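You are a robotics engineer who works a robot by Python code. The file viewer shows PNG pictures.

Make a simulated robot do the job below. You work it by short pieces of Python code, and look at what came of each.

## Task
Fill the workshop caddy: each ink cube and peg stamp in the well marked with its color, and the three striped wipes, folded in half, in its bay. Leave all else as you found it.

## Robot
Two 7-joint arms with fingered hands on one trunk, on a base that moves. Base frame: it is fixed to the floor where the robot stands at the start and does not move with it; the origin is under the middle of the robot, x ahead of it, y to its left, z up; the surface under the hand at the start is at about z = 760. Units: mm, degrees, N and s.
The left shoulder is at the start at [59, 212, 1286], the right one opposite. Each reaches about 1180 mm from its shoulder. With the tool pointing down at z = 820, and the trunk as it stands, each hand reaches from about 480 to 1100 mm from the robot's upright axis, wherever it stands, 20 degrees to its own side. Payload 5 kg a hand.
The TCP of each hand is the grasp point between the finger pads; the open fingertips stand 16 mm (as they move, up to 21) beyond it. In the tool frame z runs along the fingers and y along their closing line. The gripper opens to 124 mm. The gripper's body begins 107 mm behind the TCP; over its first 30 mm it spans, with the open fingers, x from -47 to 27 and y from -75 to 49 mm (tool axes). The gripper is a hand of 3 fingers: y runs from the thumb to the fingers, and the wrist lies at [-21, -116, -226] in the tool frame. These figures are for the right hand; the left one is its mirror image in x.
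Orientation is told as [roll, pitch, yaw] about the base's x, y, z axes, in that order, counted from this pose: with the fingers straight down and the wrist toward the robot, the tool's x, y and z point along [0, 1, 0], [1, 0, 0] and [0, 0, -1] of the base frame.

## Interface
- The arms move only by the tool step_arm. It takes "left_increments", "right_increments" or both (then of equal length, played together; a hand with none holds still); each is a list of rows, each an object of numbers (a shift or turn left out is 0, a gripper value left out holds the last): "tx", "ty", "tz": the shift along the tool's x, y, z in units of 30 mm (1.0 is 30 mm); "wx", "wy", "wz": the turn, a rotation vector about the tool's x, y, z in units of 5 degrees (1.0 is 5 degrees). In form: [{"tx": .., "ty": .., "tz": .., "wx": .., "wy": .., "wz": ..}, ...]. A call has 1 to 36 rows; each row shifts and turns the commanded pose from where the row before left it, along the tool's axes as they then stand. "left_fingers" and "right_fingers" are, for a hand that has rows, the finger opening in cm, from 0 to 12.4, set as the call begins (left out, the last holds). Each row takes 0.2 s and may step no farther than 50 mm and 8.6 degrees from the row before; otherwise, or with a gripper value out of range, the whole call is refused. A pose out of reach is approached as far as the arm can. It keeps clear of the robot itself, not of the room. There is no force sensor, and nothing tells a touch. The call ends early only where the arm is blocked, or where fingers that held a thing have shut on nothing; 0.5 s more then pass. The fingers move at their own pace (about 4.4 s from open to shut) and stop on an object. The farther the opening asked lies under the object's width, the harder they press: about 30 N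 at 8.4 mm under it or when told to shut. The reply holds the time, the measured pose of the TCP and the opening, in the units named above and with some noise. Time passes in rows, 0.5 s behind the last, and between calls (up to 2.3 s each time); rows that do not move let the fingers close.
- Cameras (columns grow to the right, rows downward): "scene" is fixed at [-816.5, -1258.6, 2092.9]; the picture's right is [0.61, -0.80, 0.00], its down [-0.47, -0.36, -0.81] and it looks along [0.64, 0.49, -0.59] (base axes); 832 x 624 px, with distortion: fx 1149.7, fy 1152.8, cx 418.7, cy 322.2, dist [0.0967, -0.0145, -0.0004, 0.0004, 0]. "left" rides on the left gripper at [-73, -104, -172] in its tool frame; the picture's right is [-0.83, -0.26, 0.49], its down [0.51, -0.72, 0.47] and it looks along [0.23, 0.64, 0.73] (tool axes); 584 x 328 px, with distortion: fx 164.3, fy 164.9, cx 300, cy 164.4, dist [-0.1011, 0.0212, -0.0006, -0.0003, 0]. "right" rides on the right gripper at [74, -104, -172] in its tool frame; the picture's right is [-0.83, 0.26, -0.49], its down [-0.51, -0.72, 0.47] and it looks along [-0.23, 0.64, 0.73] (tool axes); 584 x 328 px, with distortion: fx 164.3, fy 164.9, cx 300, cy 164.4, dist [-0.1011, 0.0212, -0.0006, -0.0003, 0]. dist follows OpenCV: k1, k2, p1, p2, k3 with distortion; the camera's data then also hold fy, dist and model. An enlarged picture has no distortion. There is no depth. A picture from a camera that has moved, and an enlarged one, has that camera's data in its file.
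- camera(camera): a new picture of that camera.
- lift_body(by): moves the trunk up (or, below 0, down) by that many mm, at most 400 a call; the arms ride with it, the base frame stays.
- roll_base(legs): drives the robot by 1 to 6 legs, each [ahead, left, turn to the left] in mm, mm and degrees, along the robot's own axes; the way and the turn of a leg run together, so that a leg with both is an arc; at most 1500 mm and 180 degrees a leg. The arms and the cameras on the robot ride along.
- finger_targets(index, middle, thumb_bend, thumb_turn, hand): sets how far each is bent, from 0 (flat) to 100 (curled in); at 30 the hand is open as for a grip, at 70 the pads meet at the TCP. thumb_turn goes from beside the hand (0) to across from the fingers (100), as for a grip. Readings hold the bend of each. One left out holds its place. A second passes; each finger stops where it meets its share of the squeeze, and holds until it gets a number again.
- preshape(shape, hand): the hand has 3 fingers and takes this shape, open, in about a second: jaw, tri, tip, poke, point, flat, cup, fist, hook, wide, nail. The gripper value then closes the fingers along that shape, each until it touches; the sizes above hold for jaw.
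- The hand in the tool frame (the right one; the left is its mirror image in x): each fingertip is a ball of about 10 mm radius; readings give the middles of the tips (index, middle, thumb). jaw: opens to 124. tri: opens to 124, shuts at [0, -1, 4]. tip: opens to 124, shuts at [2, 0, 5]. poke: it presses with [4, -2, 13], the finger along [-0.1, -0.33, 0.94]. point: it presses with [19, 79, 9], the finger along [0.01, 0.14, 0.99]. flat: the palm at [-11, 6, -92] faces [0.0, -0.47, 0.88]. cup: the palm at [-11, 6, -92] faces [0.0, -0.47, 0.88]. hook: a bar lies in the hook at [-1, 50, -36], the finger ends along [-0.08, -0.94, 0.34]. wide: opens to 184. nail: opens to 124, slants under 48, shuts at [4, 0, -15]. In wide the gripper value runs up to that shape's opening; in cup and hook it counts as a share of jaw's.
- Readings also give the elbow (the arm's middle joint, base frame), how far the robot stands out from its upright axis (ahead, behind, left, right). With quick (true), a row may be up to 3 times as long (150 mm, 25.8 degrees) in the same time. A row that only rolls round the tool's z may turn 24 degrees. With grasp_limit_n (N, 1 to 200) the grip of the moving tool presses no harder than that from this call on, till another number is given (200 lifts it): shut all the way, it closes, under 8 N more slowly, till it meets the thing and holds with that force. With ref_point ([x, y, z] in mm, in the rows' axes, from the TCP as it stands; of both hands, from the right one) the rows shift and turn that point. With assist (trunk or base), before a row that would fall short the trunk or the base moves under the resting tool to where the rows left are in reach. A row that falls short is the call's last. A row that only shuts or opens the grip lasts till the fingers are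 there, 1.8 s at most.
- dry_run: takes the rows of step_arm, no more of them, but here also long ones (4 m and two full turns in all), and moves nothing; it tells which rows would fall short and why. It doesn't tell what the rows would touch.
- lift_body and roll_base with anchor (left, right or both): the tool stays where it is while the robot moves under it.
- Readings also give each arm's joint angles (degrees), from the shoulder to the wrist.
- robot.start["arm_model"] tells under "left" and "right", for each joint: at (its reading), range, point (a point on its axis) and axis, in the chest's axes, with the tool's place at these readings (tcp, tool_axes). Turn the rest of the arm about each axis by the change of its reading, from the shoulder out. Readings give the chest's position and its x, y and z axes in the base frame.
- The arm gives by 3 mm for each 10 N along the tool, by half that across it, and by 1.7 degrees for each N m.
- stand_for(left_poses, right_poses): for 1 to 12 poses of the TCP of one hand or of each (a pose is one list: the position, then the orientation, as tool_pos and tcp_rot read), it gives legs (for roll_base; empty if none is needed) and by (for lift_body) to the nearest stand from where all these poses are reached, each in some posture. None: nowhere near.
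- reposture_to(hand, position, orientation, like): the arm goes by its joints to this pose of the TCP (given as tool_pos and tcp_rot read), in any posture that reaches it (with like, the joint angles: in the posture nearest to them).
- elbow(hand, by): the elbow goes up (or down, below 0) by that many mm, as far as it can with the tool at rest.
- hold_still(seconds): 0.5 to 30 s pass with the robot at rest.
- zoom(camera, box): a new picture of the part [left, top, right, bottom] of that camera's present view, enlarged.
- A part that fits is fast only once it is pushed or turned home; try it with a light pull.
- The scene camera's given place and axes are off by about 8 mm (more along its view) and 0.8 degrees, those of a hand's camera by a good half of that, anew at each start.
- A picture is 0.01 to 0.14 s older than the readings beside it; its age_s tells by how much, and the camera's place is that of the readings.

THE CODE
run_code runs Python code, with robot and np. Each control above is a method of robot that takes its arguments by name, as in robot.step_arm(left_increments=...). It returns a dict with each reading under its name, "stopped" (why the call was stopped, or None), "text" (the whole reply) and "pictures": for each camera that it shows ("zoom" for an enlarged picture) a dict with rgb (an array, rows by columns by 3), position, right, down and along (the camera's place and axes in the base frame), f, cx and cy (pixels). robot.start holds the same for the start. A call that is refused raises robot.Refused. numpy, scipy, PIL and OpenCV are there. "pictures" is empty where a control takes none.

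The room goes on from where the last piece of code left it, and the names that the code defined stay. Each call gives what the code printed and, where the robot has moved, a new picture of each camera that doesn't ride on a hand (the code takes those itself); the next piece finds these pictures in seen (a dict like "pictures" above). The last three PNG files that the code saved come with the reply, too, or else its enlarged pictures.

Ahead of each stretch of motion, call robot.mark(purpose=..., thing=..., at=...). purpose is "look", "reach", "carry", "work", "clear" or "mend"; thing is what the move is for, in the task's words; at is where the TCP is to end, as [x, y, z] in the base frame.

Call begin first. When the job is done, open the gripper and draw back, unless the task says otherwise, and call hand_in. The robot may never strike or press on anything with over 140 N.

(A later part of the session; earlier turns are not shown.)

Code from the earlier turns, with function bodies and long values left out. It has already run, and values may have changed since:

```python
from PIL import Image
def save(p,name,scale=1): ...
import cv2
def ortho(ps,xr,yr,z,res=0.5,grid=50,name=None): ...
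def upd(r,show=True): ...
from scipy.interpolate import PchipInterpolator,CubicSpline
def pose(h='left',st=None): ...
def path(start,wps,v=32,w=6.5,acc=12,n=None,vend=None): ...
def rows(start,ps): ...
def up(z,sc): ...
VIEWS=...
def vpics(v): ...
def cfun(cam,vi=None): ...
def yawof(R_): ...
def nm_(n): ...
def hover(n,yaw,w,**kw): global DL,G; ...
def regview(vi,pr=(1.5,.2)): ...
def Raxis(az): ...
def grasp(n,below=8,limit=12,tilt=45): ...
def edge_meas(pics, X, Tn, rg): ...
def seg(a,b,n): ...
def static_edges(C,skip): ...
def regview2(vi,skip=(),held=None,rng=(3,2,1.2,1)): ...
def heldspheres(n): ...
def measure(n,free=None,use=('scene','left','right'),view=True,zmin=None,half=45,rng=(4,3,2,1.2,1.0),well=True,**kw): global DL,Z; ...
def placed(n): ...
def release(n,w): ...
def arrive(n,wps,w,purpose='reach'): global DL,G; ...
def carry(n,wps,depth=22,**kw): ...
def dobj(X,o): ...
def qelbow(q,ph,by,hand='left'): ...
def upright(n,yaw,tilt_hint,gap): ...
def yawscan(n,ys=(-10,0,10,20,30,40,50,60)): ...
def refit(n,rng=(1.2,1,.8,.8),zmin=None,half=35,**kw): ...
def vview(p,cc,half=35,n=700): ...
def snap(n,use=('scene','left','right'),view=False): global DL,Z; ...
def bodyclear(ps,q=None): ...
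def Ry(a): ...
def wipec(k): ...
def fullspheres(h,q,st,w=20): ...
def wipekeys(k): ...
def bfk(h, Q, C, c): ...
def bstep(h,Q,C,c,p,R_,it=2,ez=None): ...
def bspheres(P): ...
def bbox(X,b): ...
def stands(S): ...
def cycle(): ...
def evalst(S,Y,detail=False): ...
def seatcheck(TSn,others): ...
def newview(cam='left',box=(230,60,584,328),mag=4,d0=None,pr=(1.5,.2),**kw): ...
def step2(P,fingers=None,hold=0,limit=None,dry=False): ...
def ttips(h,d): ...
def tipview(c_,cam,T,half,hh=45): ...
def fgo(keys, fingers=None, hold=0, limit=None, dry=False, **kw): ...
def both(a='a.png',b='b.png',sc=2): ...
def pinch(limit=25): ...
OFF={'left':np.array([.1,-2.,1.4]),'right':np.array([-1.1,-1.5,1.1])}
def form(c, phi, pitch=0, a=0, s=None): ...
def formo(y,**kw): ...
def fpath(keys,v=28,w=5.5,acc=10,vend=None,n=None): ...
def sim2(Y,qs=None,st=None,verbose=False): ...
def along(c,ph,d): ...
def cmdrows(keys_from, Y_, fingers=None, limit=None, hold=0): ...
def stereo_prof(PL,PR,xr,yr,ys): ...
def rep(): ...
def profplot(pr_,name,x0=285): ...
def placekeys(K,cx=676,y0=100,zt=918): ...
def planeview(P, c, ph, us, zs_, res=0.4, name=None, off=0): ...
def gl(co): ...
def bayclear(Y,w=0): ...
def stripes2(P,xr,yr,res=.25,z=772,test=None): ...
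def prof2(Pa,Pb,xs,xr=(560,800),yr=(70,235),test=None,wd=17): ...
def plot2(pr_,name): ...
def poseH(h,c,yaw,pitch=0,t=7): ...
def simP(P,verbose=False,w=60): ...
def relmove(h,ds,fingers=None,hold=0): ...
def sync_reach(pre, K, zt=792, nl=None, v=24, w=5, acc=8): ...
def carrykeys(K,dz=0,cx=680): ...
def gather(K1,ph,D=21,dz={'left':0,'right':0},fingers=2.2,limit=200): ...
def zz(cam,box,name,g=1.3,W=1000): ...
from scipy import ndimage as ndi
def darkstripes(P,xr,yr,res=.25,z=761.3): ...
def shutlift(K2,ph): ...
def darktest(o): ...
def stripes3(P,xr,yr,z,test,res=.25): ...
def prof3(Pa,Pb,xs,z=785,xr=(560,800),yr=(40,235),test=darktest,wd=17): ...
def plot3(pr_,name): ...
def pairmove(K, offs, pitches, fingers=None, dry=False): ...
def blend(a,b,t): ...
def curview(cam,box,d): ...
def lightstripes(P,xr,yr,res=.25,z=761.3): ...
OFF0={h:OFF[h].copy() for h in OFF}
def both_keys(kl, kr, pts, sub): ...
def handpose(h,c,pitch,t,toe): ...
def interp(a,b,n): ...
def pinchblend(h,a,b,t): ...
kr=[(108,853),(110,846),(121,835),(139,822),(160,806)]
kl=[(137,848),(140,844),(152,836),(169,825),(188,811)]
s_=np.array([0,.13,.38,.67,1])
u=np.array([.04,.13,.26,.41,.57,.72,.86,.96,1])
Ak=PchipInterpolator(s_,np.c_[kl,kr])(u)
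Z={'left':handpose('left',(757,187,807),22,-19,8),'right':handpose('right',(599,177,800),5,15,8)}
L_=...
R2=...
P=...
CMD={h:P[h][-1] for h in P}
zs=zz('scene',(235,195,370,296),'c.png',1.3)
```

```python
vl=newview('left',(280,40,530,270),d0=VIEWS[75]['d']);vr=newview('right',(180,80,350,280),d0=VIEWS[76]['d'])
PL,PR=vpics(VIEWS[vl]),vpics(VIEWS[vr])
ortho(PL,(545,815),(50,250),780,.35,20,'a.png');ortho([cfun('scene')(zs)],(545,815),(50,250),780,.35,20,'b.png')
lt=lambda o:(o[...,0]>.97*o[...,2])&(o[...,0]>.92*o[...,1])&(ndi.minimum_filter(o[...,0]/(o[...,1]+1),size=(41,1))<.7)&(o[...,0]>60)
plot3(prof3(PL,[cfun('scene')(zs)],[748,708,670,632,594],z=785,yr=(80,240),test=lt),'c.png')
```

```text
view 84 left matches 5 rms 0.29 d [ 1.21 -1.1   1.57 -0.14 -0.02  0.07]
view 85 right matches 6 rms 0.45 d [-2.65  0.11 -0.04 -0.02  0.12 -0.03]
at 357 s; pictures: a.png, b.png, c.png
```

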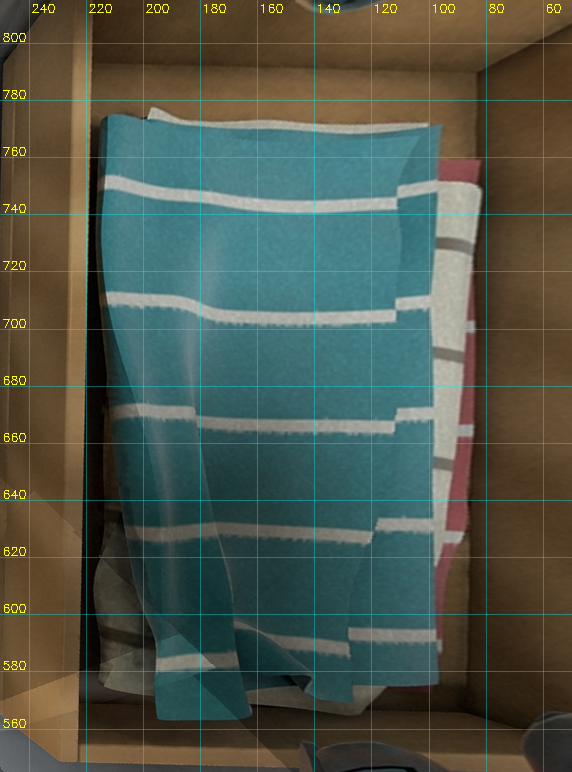

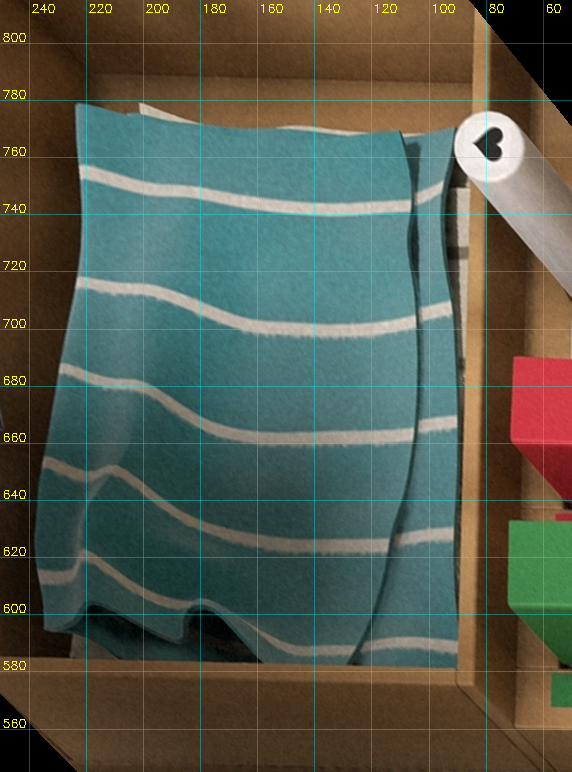

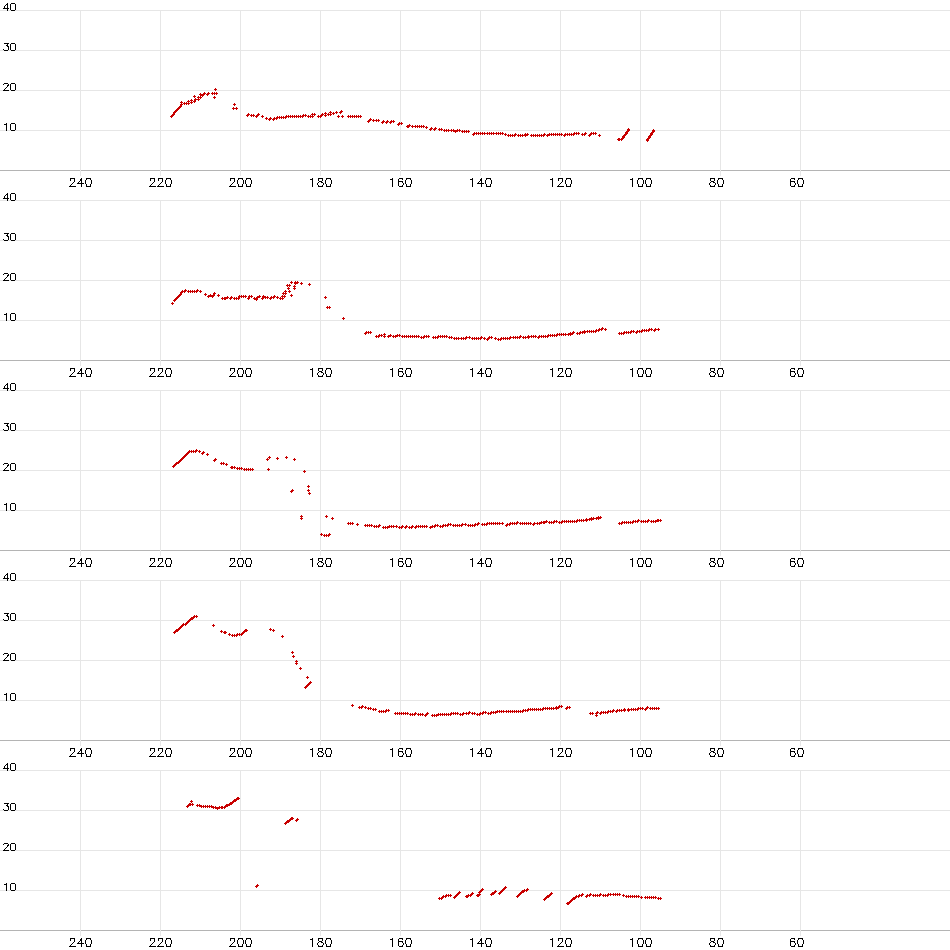

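```python
st_=[(588,196,852),(588,193,836),(588,191,820),(588,190,808),(588,188,800),(588,184,795.5),(588,177,793.5),(587.5,168,792.3),(587,158,791.5),(586.5,148,791.2),(586,139,791.2),(586,132,792),(586,127,796),(586,125,806),(586,126,820),(586,130,834),(586,134,843)]
for tr in(10,13):
    Pq={'right':[handpose('right',c_,2-min(1,i/4)*2,20-(20-tr)*min(1,(i+1)/5),8) for i,c_ in enumerate(st_)]}
    print(tr,simP({h:Pq[h][:3] for h in Pq},w=20)[:3],simP(Pq,w=0))
```

```text
10 [('r-j6', 13), ('r-j2', 13), ('r-bayfront', 21)] [('r-bayfront', 8), ('r-j2', 11), ('r-j6', 13), ('r-bayleft', 23), ('l-handle', 24), ('mutual', 26)]
13 [('r-j6', 13), ('r-j2', 14), ('r-bayfront', 21)] [('r-bayfront', 7), ('r-j2', 13), ('r-j6', 13), ('r-bayleft', 23), ('l-handle', 24), ('r-bayright', 26)]
at 357 s; pictures: none, as the robot has not moved
```

```python
robot.mark(purpose='work',thing='teal striped wipe: smooth the front edge',at=[587.,134.,847.])
ps=[handpose('right',np.array(c_)+[1.2,0,0],2-min(1,i/4)*2,20-9*min(1,(i+1)/5),8) for i,c_ in enumerate(st_)]
r=upd(robot.step_arm(right_increments=rows(pose('right'),ps),right_fingers=0));CMD['right']=ps[-1]
rep()
zs=zz('scene',(235,195,370,296),'c.png',1.3);ortho([cfun('scene')(zs)],(545,815),(50,250),780,.35,20,'b.png')
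vl=newview('left',(280,40,530,270),d0=VIEWS[84]['d']);PL=vpics(VIEWS[vl]);ortho(PL,(545,815),(50,250),780,.35,20,'a.png');
```

```text
left pos [752.1 201.4 865.7] slope 19.10 w 23.6 [62.0, 93.0, 63.0, 100.0] [[-2.0, 19.9, 5.4], [0.1, -22.2, 3.7]] [[748.7, 179.0, 868.2], [757.1, 218.7, 856.6]]
right pos [586.9 132.5 847.3] slope -0.20 w 0.0 [69.0, 100.0, 70.0, 100.0] [[5.3, 6.3, 5.1], [-1.1, -8.3, 3.3]] [[592.7, 126.5, 843.1], [584.4, 140.2, 843.7]]
view 86 left matches 6 rms 0.56 d [ 1.36 -1.12  1.81 -0.16 -0.05  0.05]
at 361 s; pictures: scene, c.png, b.png, a.png
```

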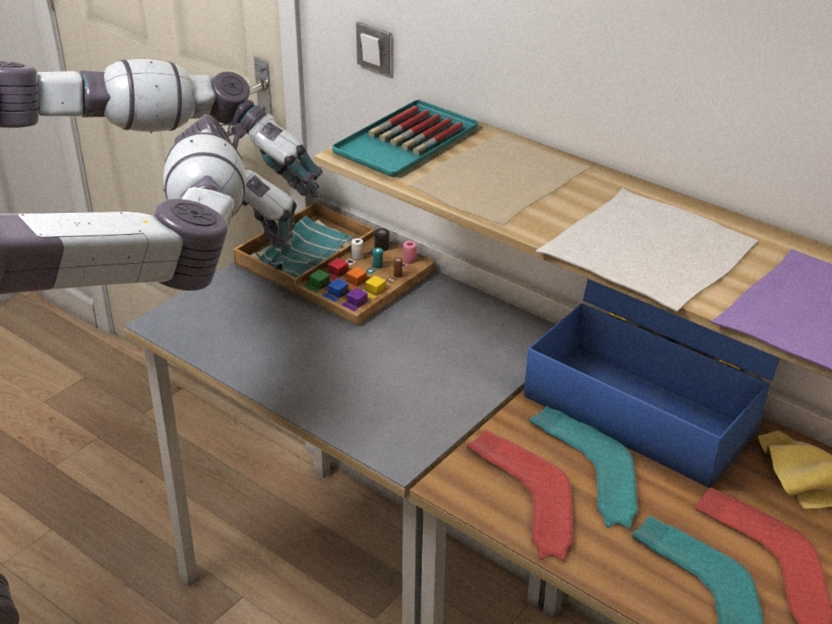

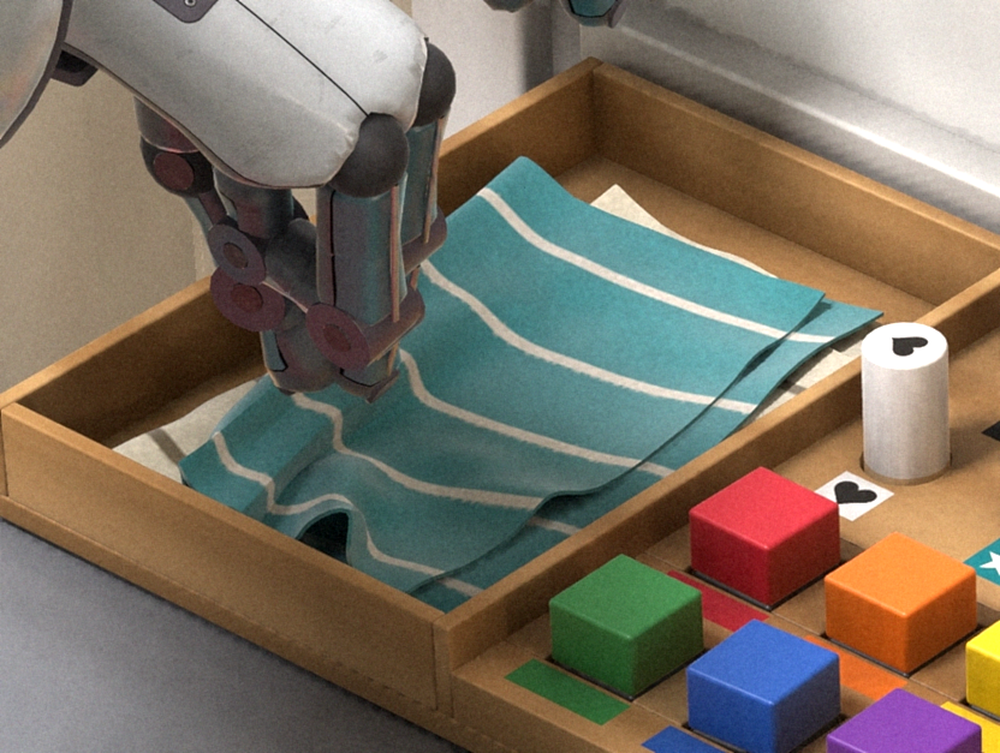

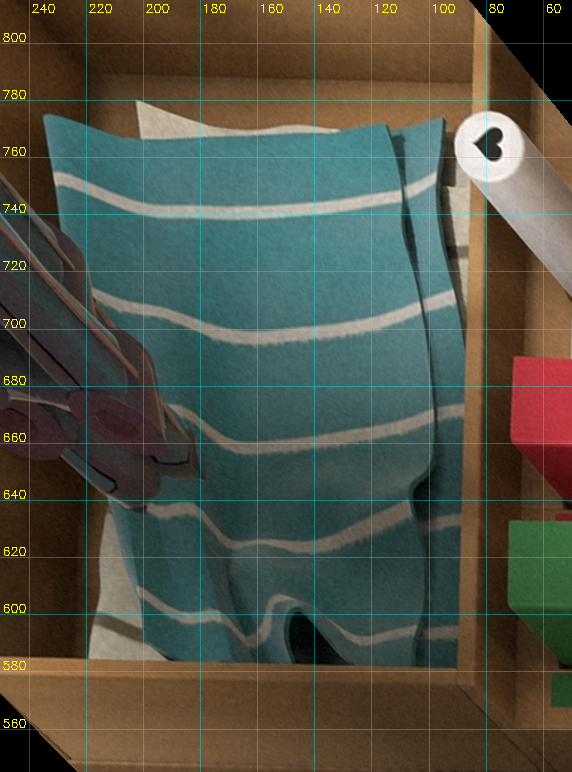

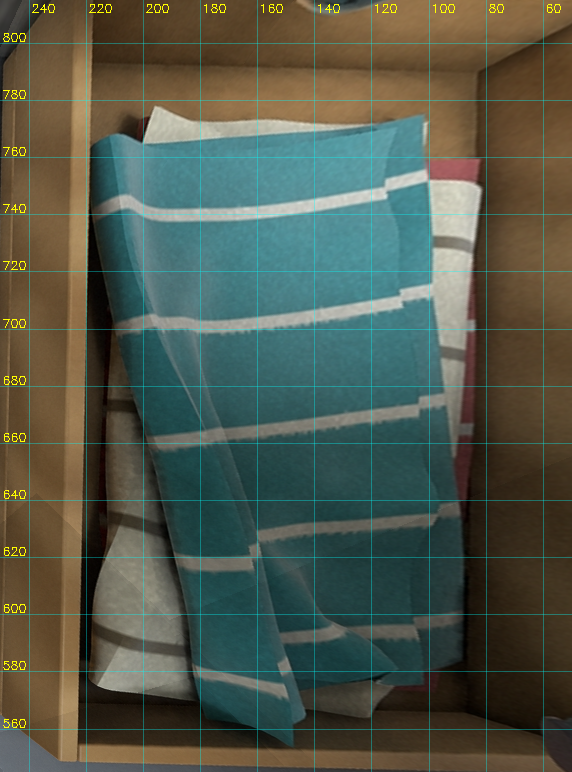

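```python
vr=newview('right',(150,80,350,328),d0=VIEWS[85]['d']);PR=vpics(VIEWS[vr])
plot3(prof3(PL,[cfun('scene')(zs)],[745,705,667,628,592],z=785,yr=(80,240),test=lt),'c.png')
zz('left',(385,95,470,170),'a.png',1.9,900);zz('scene',(245,240,305,285),'b.png',1.7);
```

```text
view 87 right matches 9 rms 0.57 d [-1.85  0.58  0.22 -0.05  0.09 -0.08]
at 361 s; pictures: c.png, a.png, b.png
```

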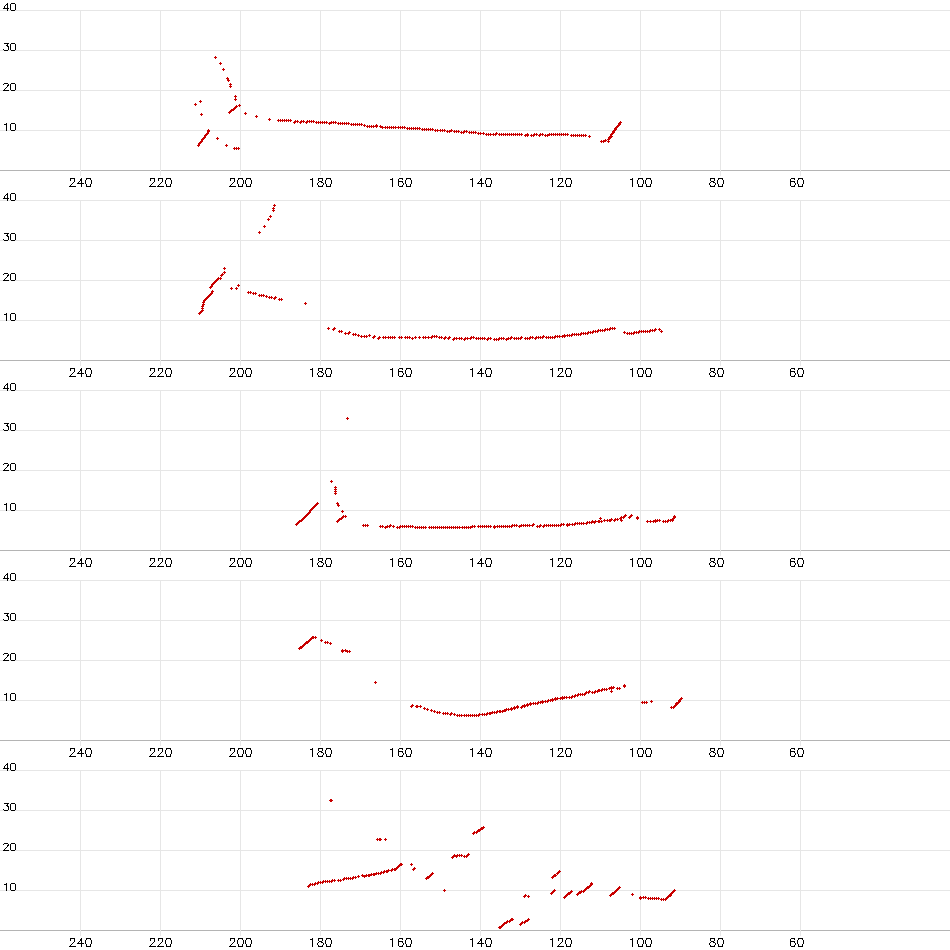

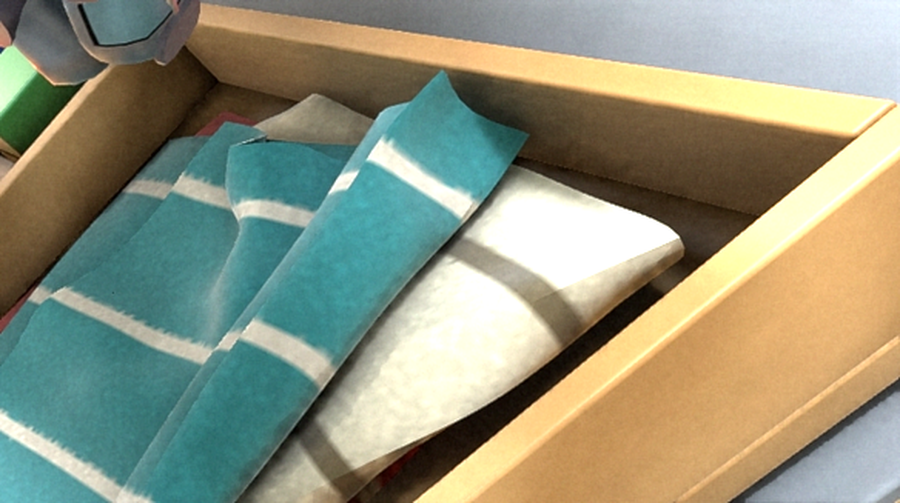

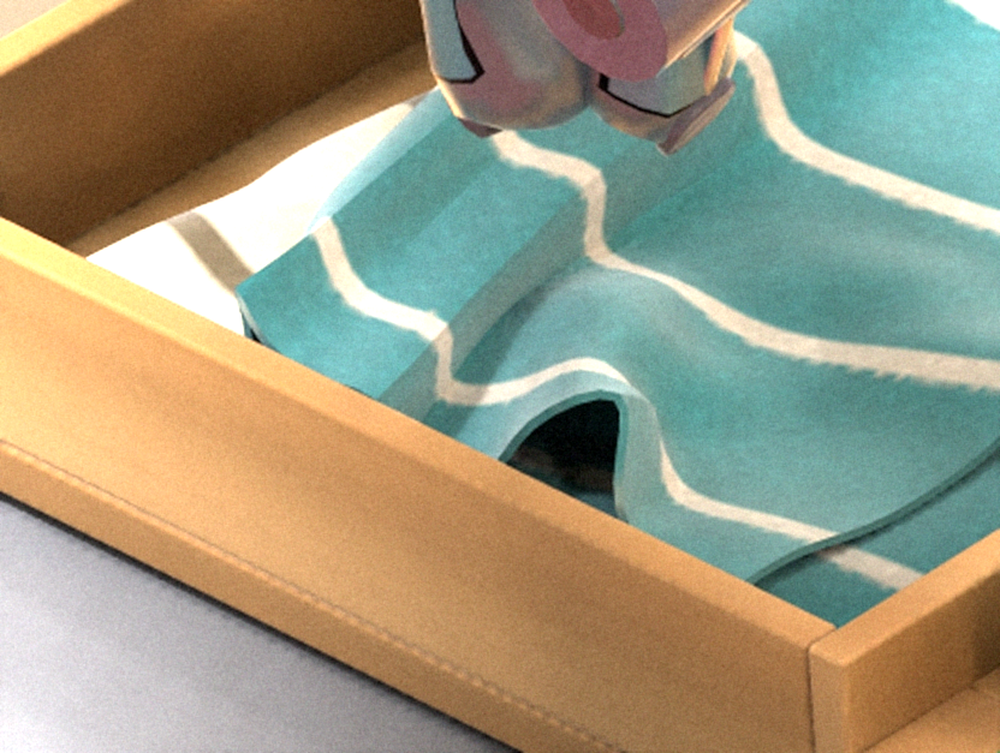

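```python
wl=[poseH('left',(700,212,895),-78,12,-14),poseH('left',(570,250,930),-50,3,-4),poseH('left',(400,300,945),-22,0,3)]
wr=[poseH('right',(555,122,880),-80,0,14),poseH('right',(440,55,915),-48,0,14),poseH('right',(325,-20,935),-20,0,6)]
n=max(len(path(pose('left'),wl,v=22,w=4.5,acc=7)),len(path(pose('right'),wr,v=22,w=4.5,acc=7)));print(n)
P={'left':path(pose('left'),wl,v=22,w=4.5,acc=7,n=n),'right':path(pose('right'),wr,v=22,w=4.5,acc=7,n=n)}
print(simP(P,True,w=100));print(step2(P,dry=True))
```

```text
23
0 [  88.   40.  -74.   50.  135.  -50. -102.] [  92.   -4.  -86.   64.   34. -102.  132.] [('r-j6', 13), ('l-handle', 28), ('l-j5', 29)]
1 [ 89.  42. -75.  54. 134. -47. -98.] [  92.   -3.  -86.   66.   34. -102.  132.] [('r-j6', 13), ('l-j5', 30), ('l-handle', 38)]
2 [ 90.  44. -78.  59. 131. -42. -91.] [  92.   -1.  -86.   70.   34. -103.  133.] [('r-j6', 12), ('l-j5', 33), ('l-bayleft', 49)]
3 [ 93.  46. -82.  64. 128. -38. -82.] [  93.    1.  -86.   75.   34. -104.  134.] [('r-j6', 11), ('l-j5', 36), ('l-bayleft', 57)]
4 [ 96.  49. -87.  69. 123. -33. -72.] [  93.    4.  -86.   80.   34. -105.  134.] [('r-j6', 10), ('l-j5', 41), ('l-bayleft', 66)]
5 [ 99.  50. -93.  74. 118. -29. -61.] [  93.    7.  -86.   85.   34. -105.  132.] [('r-j6', 10), ('l-j5', 46), ('l-bayleft', 74)]
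6 [104.  52. -99.  78. 112. -26. -49.] [  94.   10.  -87.   89.   34. -104.  131.] [('r-j6', 11), ('l-j3', 48), ('mutual', 77)]
7 [ 109.   53. -105.   83.  106.  -24.  -36.] [  94.   13.  -87.   93.   34. -102.  129.] [('r-j6', 13), ('l-j3', 42), ('mutual', 75)]
8 [ 113.   54. -111.   87.   98.  -23.  -21.] [  94.   15.  -88.   97.   34. -101.  126.] [('r-j6', 14), ('l-j3', 36), ('mutual', 74)]
9 [ 118.   55. -116.   91.   89.  -23.   -7.] [ 95.  18. -88. 100.  34. -99. 124.] [('r-j6', 16), ('l-j3', 31), ('mutual', 74)]
10 [ 120.   56. -119.   95.   81.  -25.    6.] [ 95.  20. -88. 103.  34. -97. 122.] [('r-j6', 18), ('l-j3', 28), ('mutual', 75)]
11 [ 122.   57. -119.   99.   74.  -28.   17.] [ 95.  23. -89. 106.  34. -94. 119.] [('r-j6', 21), ('l-j3', 28), ('mutual', 80)]
12 [ 122.   59. -119.  103.   68.  -31.   26.] [ 95.  26. -89. 109.  34. -92. 117.] [('r-j6', 23), ('l-j3', 28), ('mutual', 86)]
13 [ 123.   61. -119.  107.   63.  -35.   34.] [ 96.  29. -89. 112.  34. -89. 114.] [('r-j6', 26), ('l-j3', 28), ('mutual', 95)]
14 [ 123.   62. -118.  111.   59.  -38.   41.] [ 96.  31. -90. 115.  34. -87. 111.] [('r-j6', 28), ('l-j3', 29), ('r-shelf', 103)]
15 [ 122.   64. -117.  114.   56.  -41.   47.] [ 97.  34. -90. 117.  35. -85. 108.] [('r-j4', 27), ('l-j3', 30), ('r-shelf', 110)]
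16 [ 122.   66. -117.  118.   54.  -45.   52.] [ 97.  37. -91. 119.  35. -83. 105.] [('r-j4', 25), ('l-j4', 26), ('r-shelf', 117)]
17 [ 122.   67. -116.  121.   51.  -48.   58.] [ 98.  39. -91. 121.  36. -81. 101.] [('l-j4', 23), ('r-j4', 23), ('r-shelf', 126)]
18 [ 122.   69. -116.  125.   49.  -51.   63.] [ 99.  41. -92. 123.  37. -80.  98.] [('l-j4', 19), ('r-j4', 21), ('r-shelf', 136)]
19 [ 121.   71. -116.  128.   47.  -54.   68.] [100.  43. -93. 125.  38. -78.  94.] [('l-j4', 16), ('r-j4', 19), ('r-shelf', 146)]
20 [ 121.   72. -116.  131.   45.  -56.   72.] [100.  45. -93. 126.  38. -77.  91.] [('l-j4', 13), ('r-j4', 18), ('r-shelf', 154)]
21 [ 121.   73. -116.  133.   43.  -57.   74.] [100.  46. -93. 126.  39. -76.  90.] [('l-j4', 11), ('r-j4', 18), ('r-shelf', 159)]
22 [ 120.   73. -116.  133.   43.  -58.   75.] [101.  46. -93. 127.  39. -76.  89.] [('l-j4', 11), ('r-j4', 17), ('r-shelf', 161)]
[('r-j6', 10), ('l-j4', 11), ('r-j4', 17), ('l-j3', 28), ('l-handle', 28), ('l-j5', 29)]
every row is in reach
left fingertips at the last pose, as now bent (base frame): [[418.0, 293.0, 943.0], [402.0, 318.0, 1005.0], [380.0, 311.0, 944.0]]
right fingertips at the last pose, as now bent (base frame): [[334.0, -17.0, 935.0], [318.0, -38.0, 1011.0], [319.0, -18.0, 937.0]]
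at 361 s; pictures: scene
```

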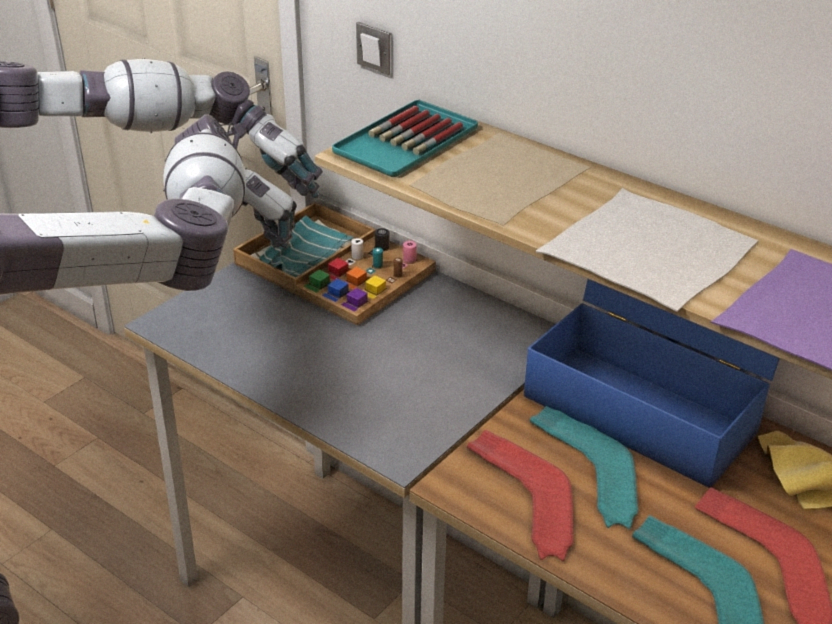

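```python
wl[-1]=poseH('left',(425,292,942),-24,0,3)
P={'left':path(pose('left'),wl,v=22,w=4.5,acc=7,n=n),'right':path(pose('right'),wr,v=22,w=4.5,acc=7,n=n)}
print(simP(P,w=100))
robot.mark(purpose='clear',thing='workshop caddy',at=[325.,-20.,940.])
r=step2(P,fingers=10.0,limit=200)
zs=zz('scene',(225,190,445,335),'a.png',1.2,1100);both('b.png','c.png')
```

```text
[('r-j6', 10), ('l-j4', 15), ('r-j4', 17), ('l-handle', 28), ('l-j3', 28), ('l-j5', 29)]
left err [-0.31  0.38 -0.26] pos [425.7, 294.9, 944.7] w 100.6 elbow [217.1, 783.0, 1285.9] q [117.9, 71.8, -112.3, 129.2, 45.3, -55.3, 70.7] tips [[0.5, 59.3, 4.5], [-0.1, -61.0, 4.1]]
right err [-0.06  1.06 -0.1 ] pos [326.4, -19.8, 939.4] w 98.8 elbow [-43.2, -389.1, 1207.2] q [100.7, 46.4, -93.5, 126.7, 39.0, -75.7, 89.0] tips [[0.1, 60.1, 4.5], [0.3, -60.6, 3.1]]
at 366 s; pictures: scene, a.png, b.png, c.png
```

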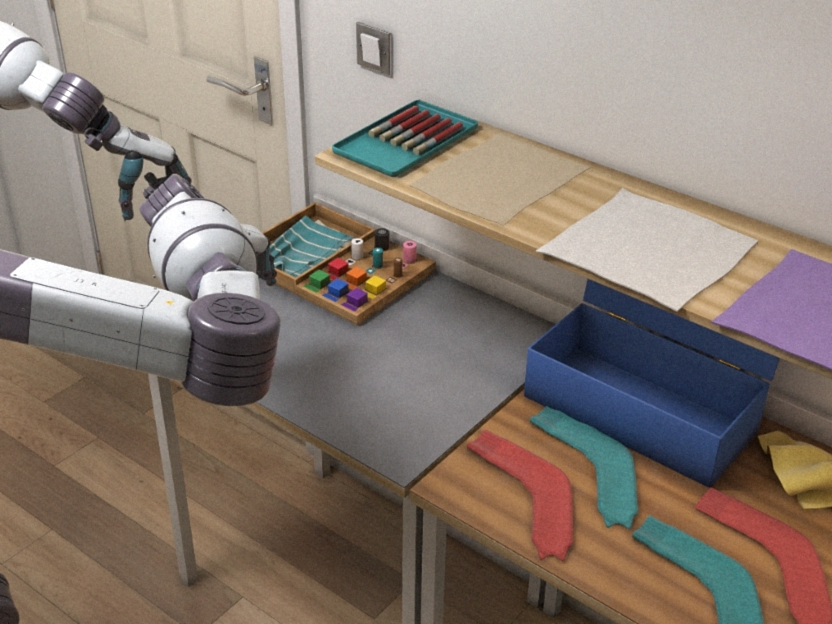

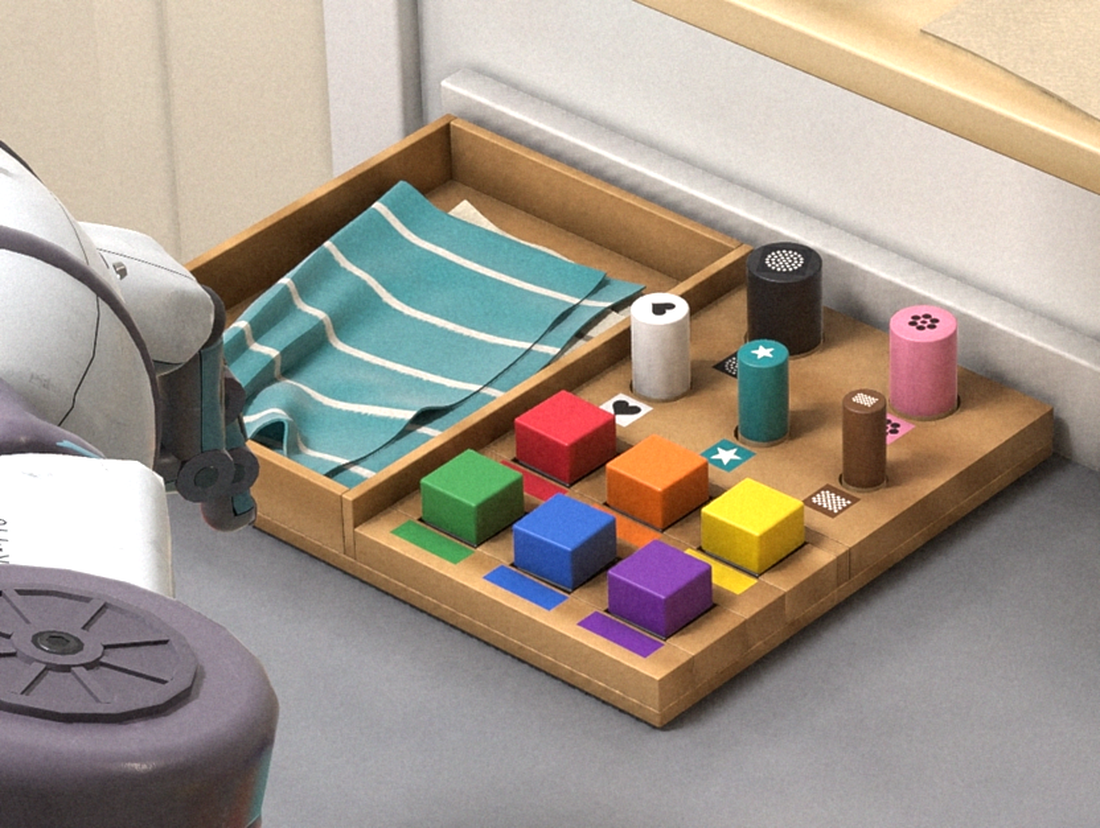

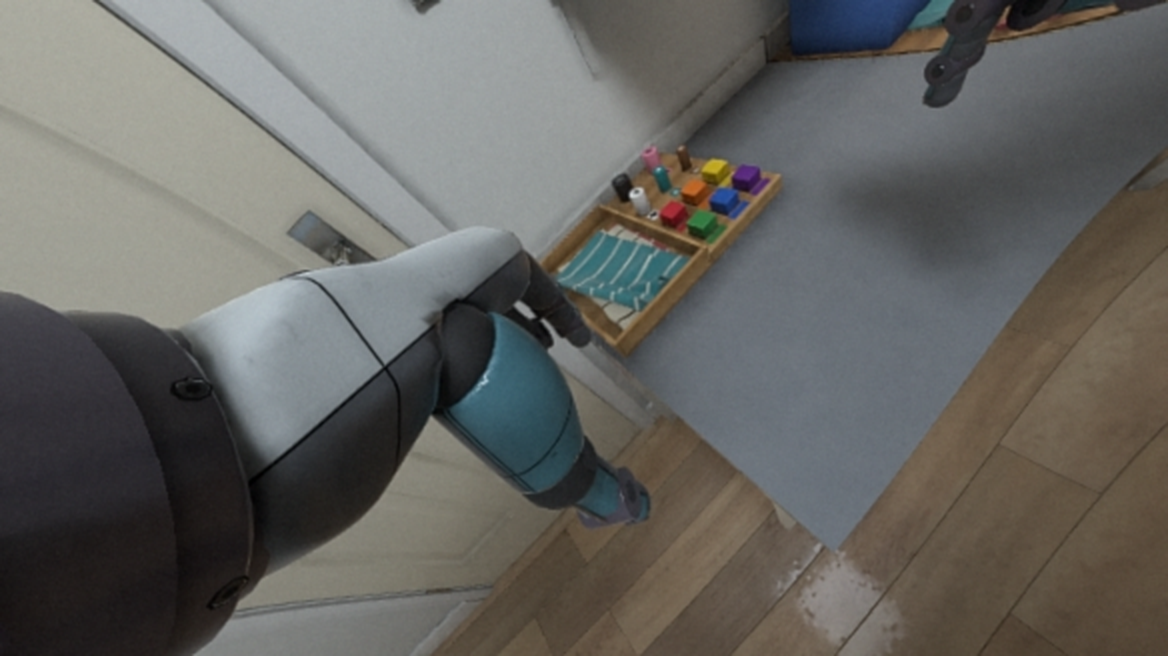

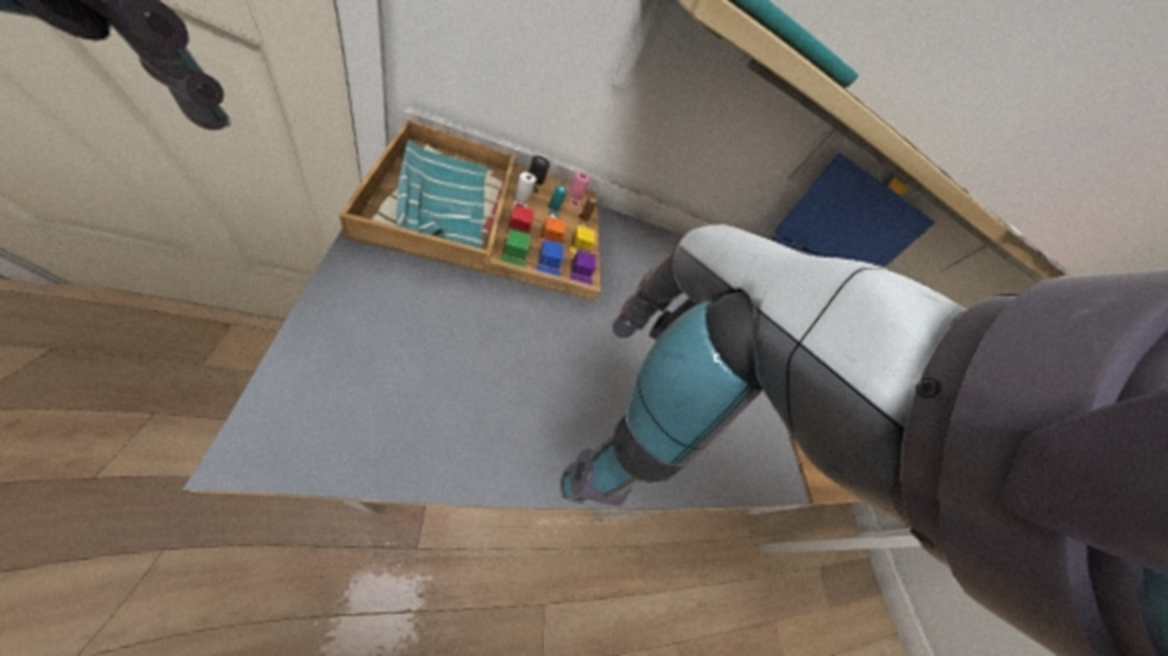

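```python
zz('right',(160,52,310,155),'a.png',1.3,1100);zz('left',(262,92,362,185),'b.png',1.4,900)
s0=robot.start['pictures']['scene']['rgb'].astype(float);s1=robot.camera(camera='scene')['pictures']['scene']['rgb'].astype(float)
d=np.abs(cv2.GaussianBlur(s0,(0,0),1.2)-cv2.GaussianBlur(s1*(s0[:100,450:].mean()/s1[:100,450:].mean()),(0,0),1.2)).max(2)
Image.fromarray(np.concatenate([s0.astype(np.uint8),np.repeat(np.clip(d*4,0,255).astype(np.uint8)[...,None],3,2)],1)).save('c.png')
```

```text
at 366 s; pictures: a.png, b.png, c.png
```

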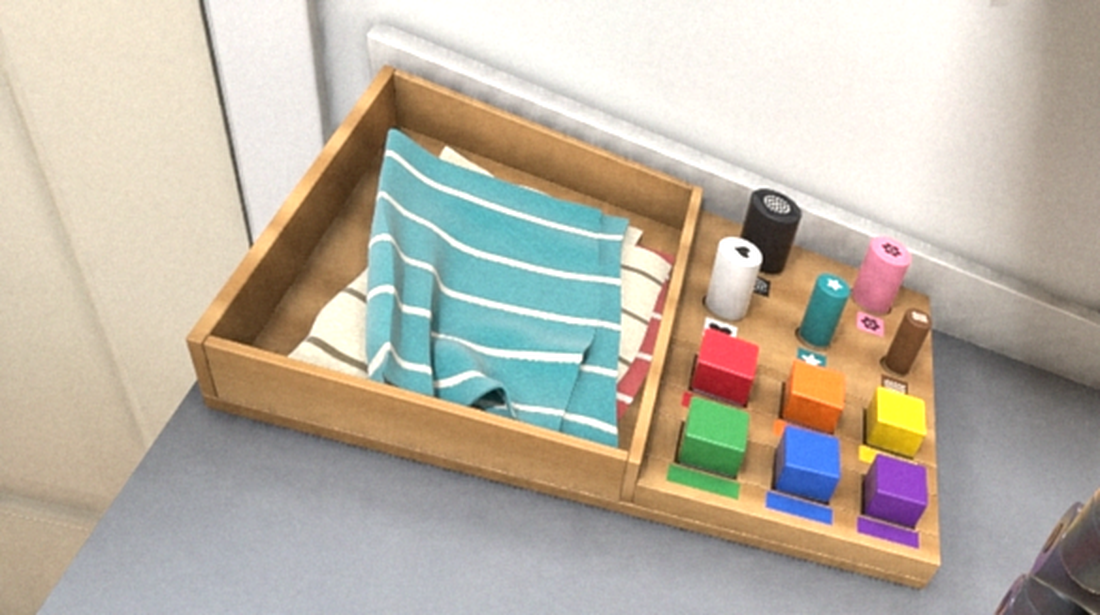

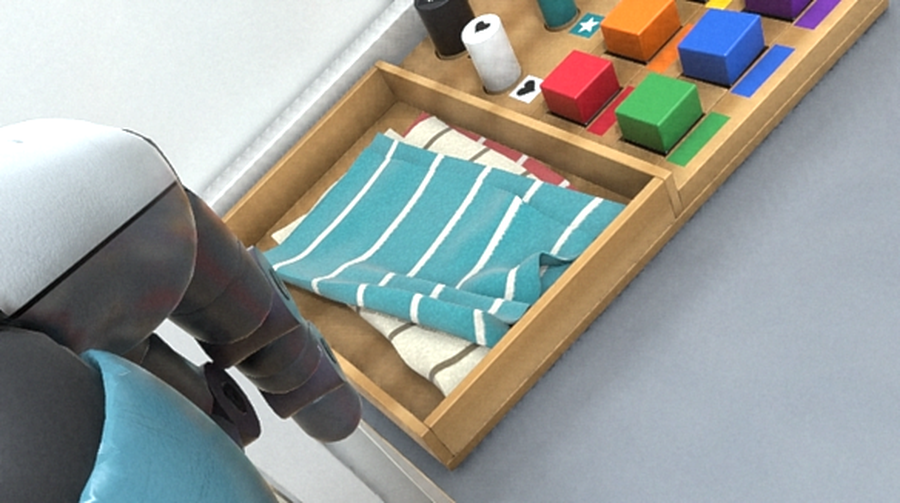

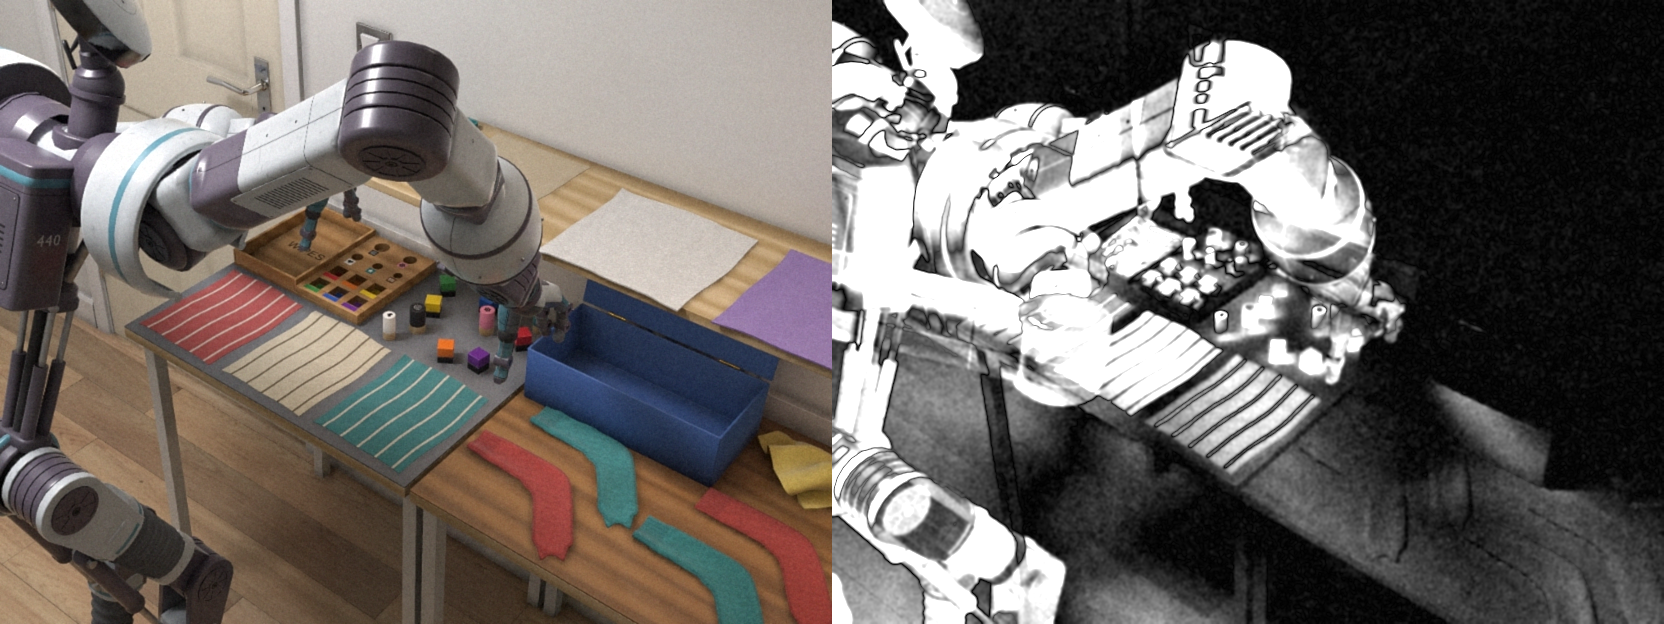

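Request:
hand_in()

```text
Handed in.
```

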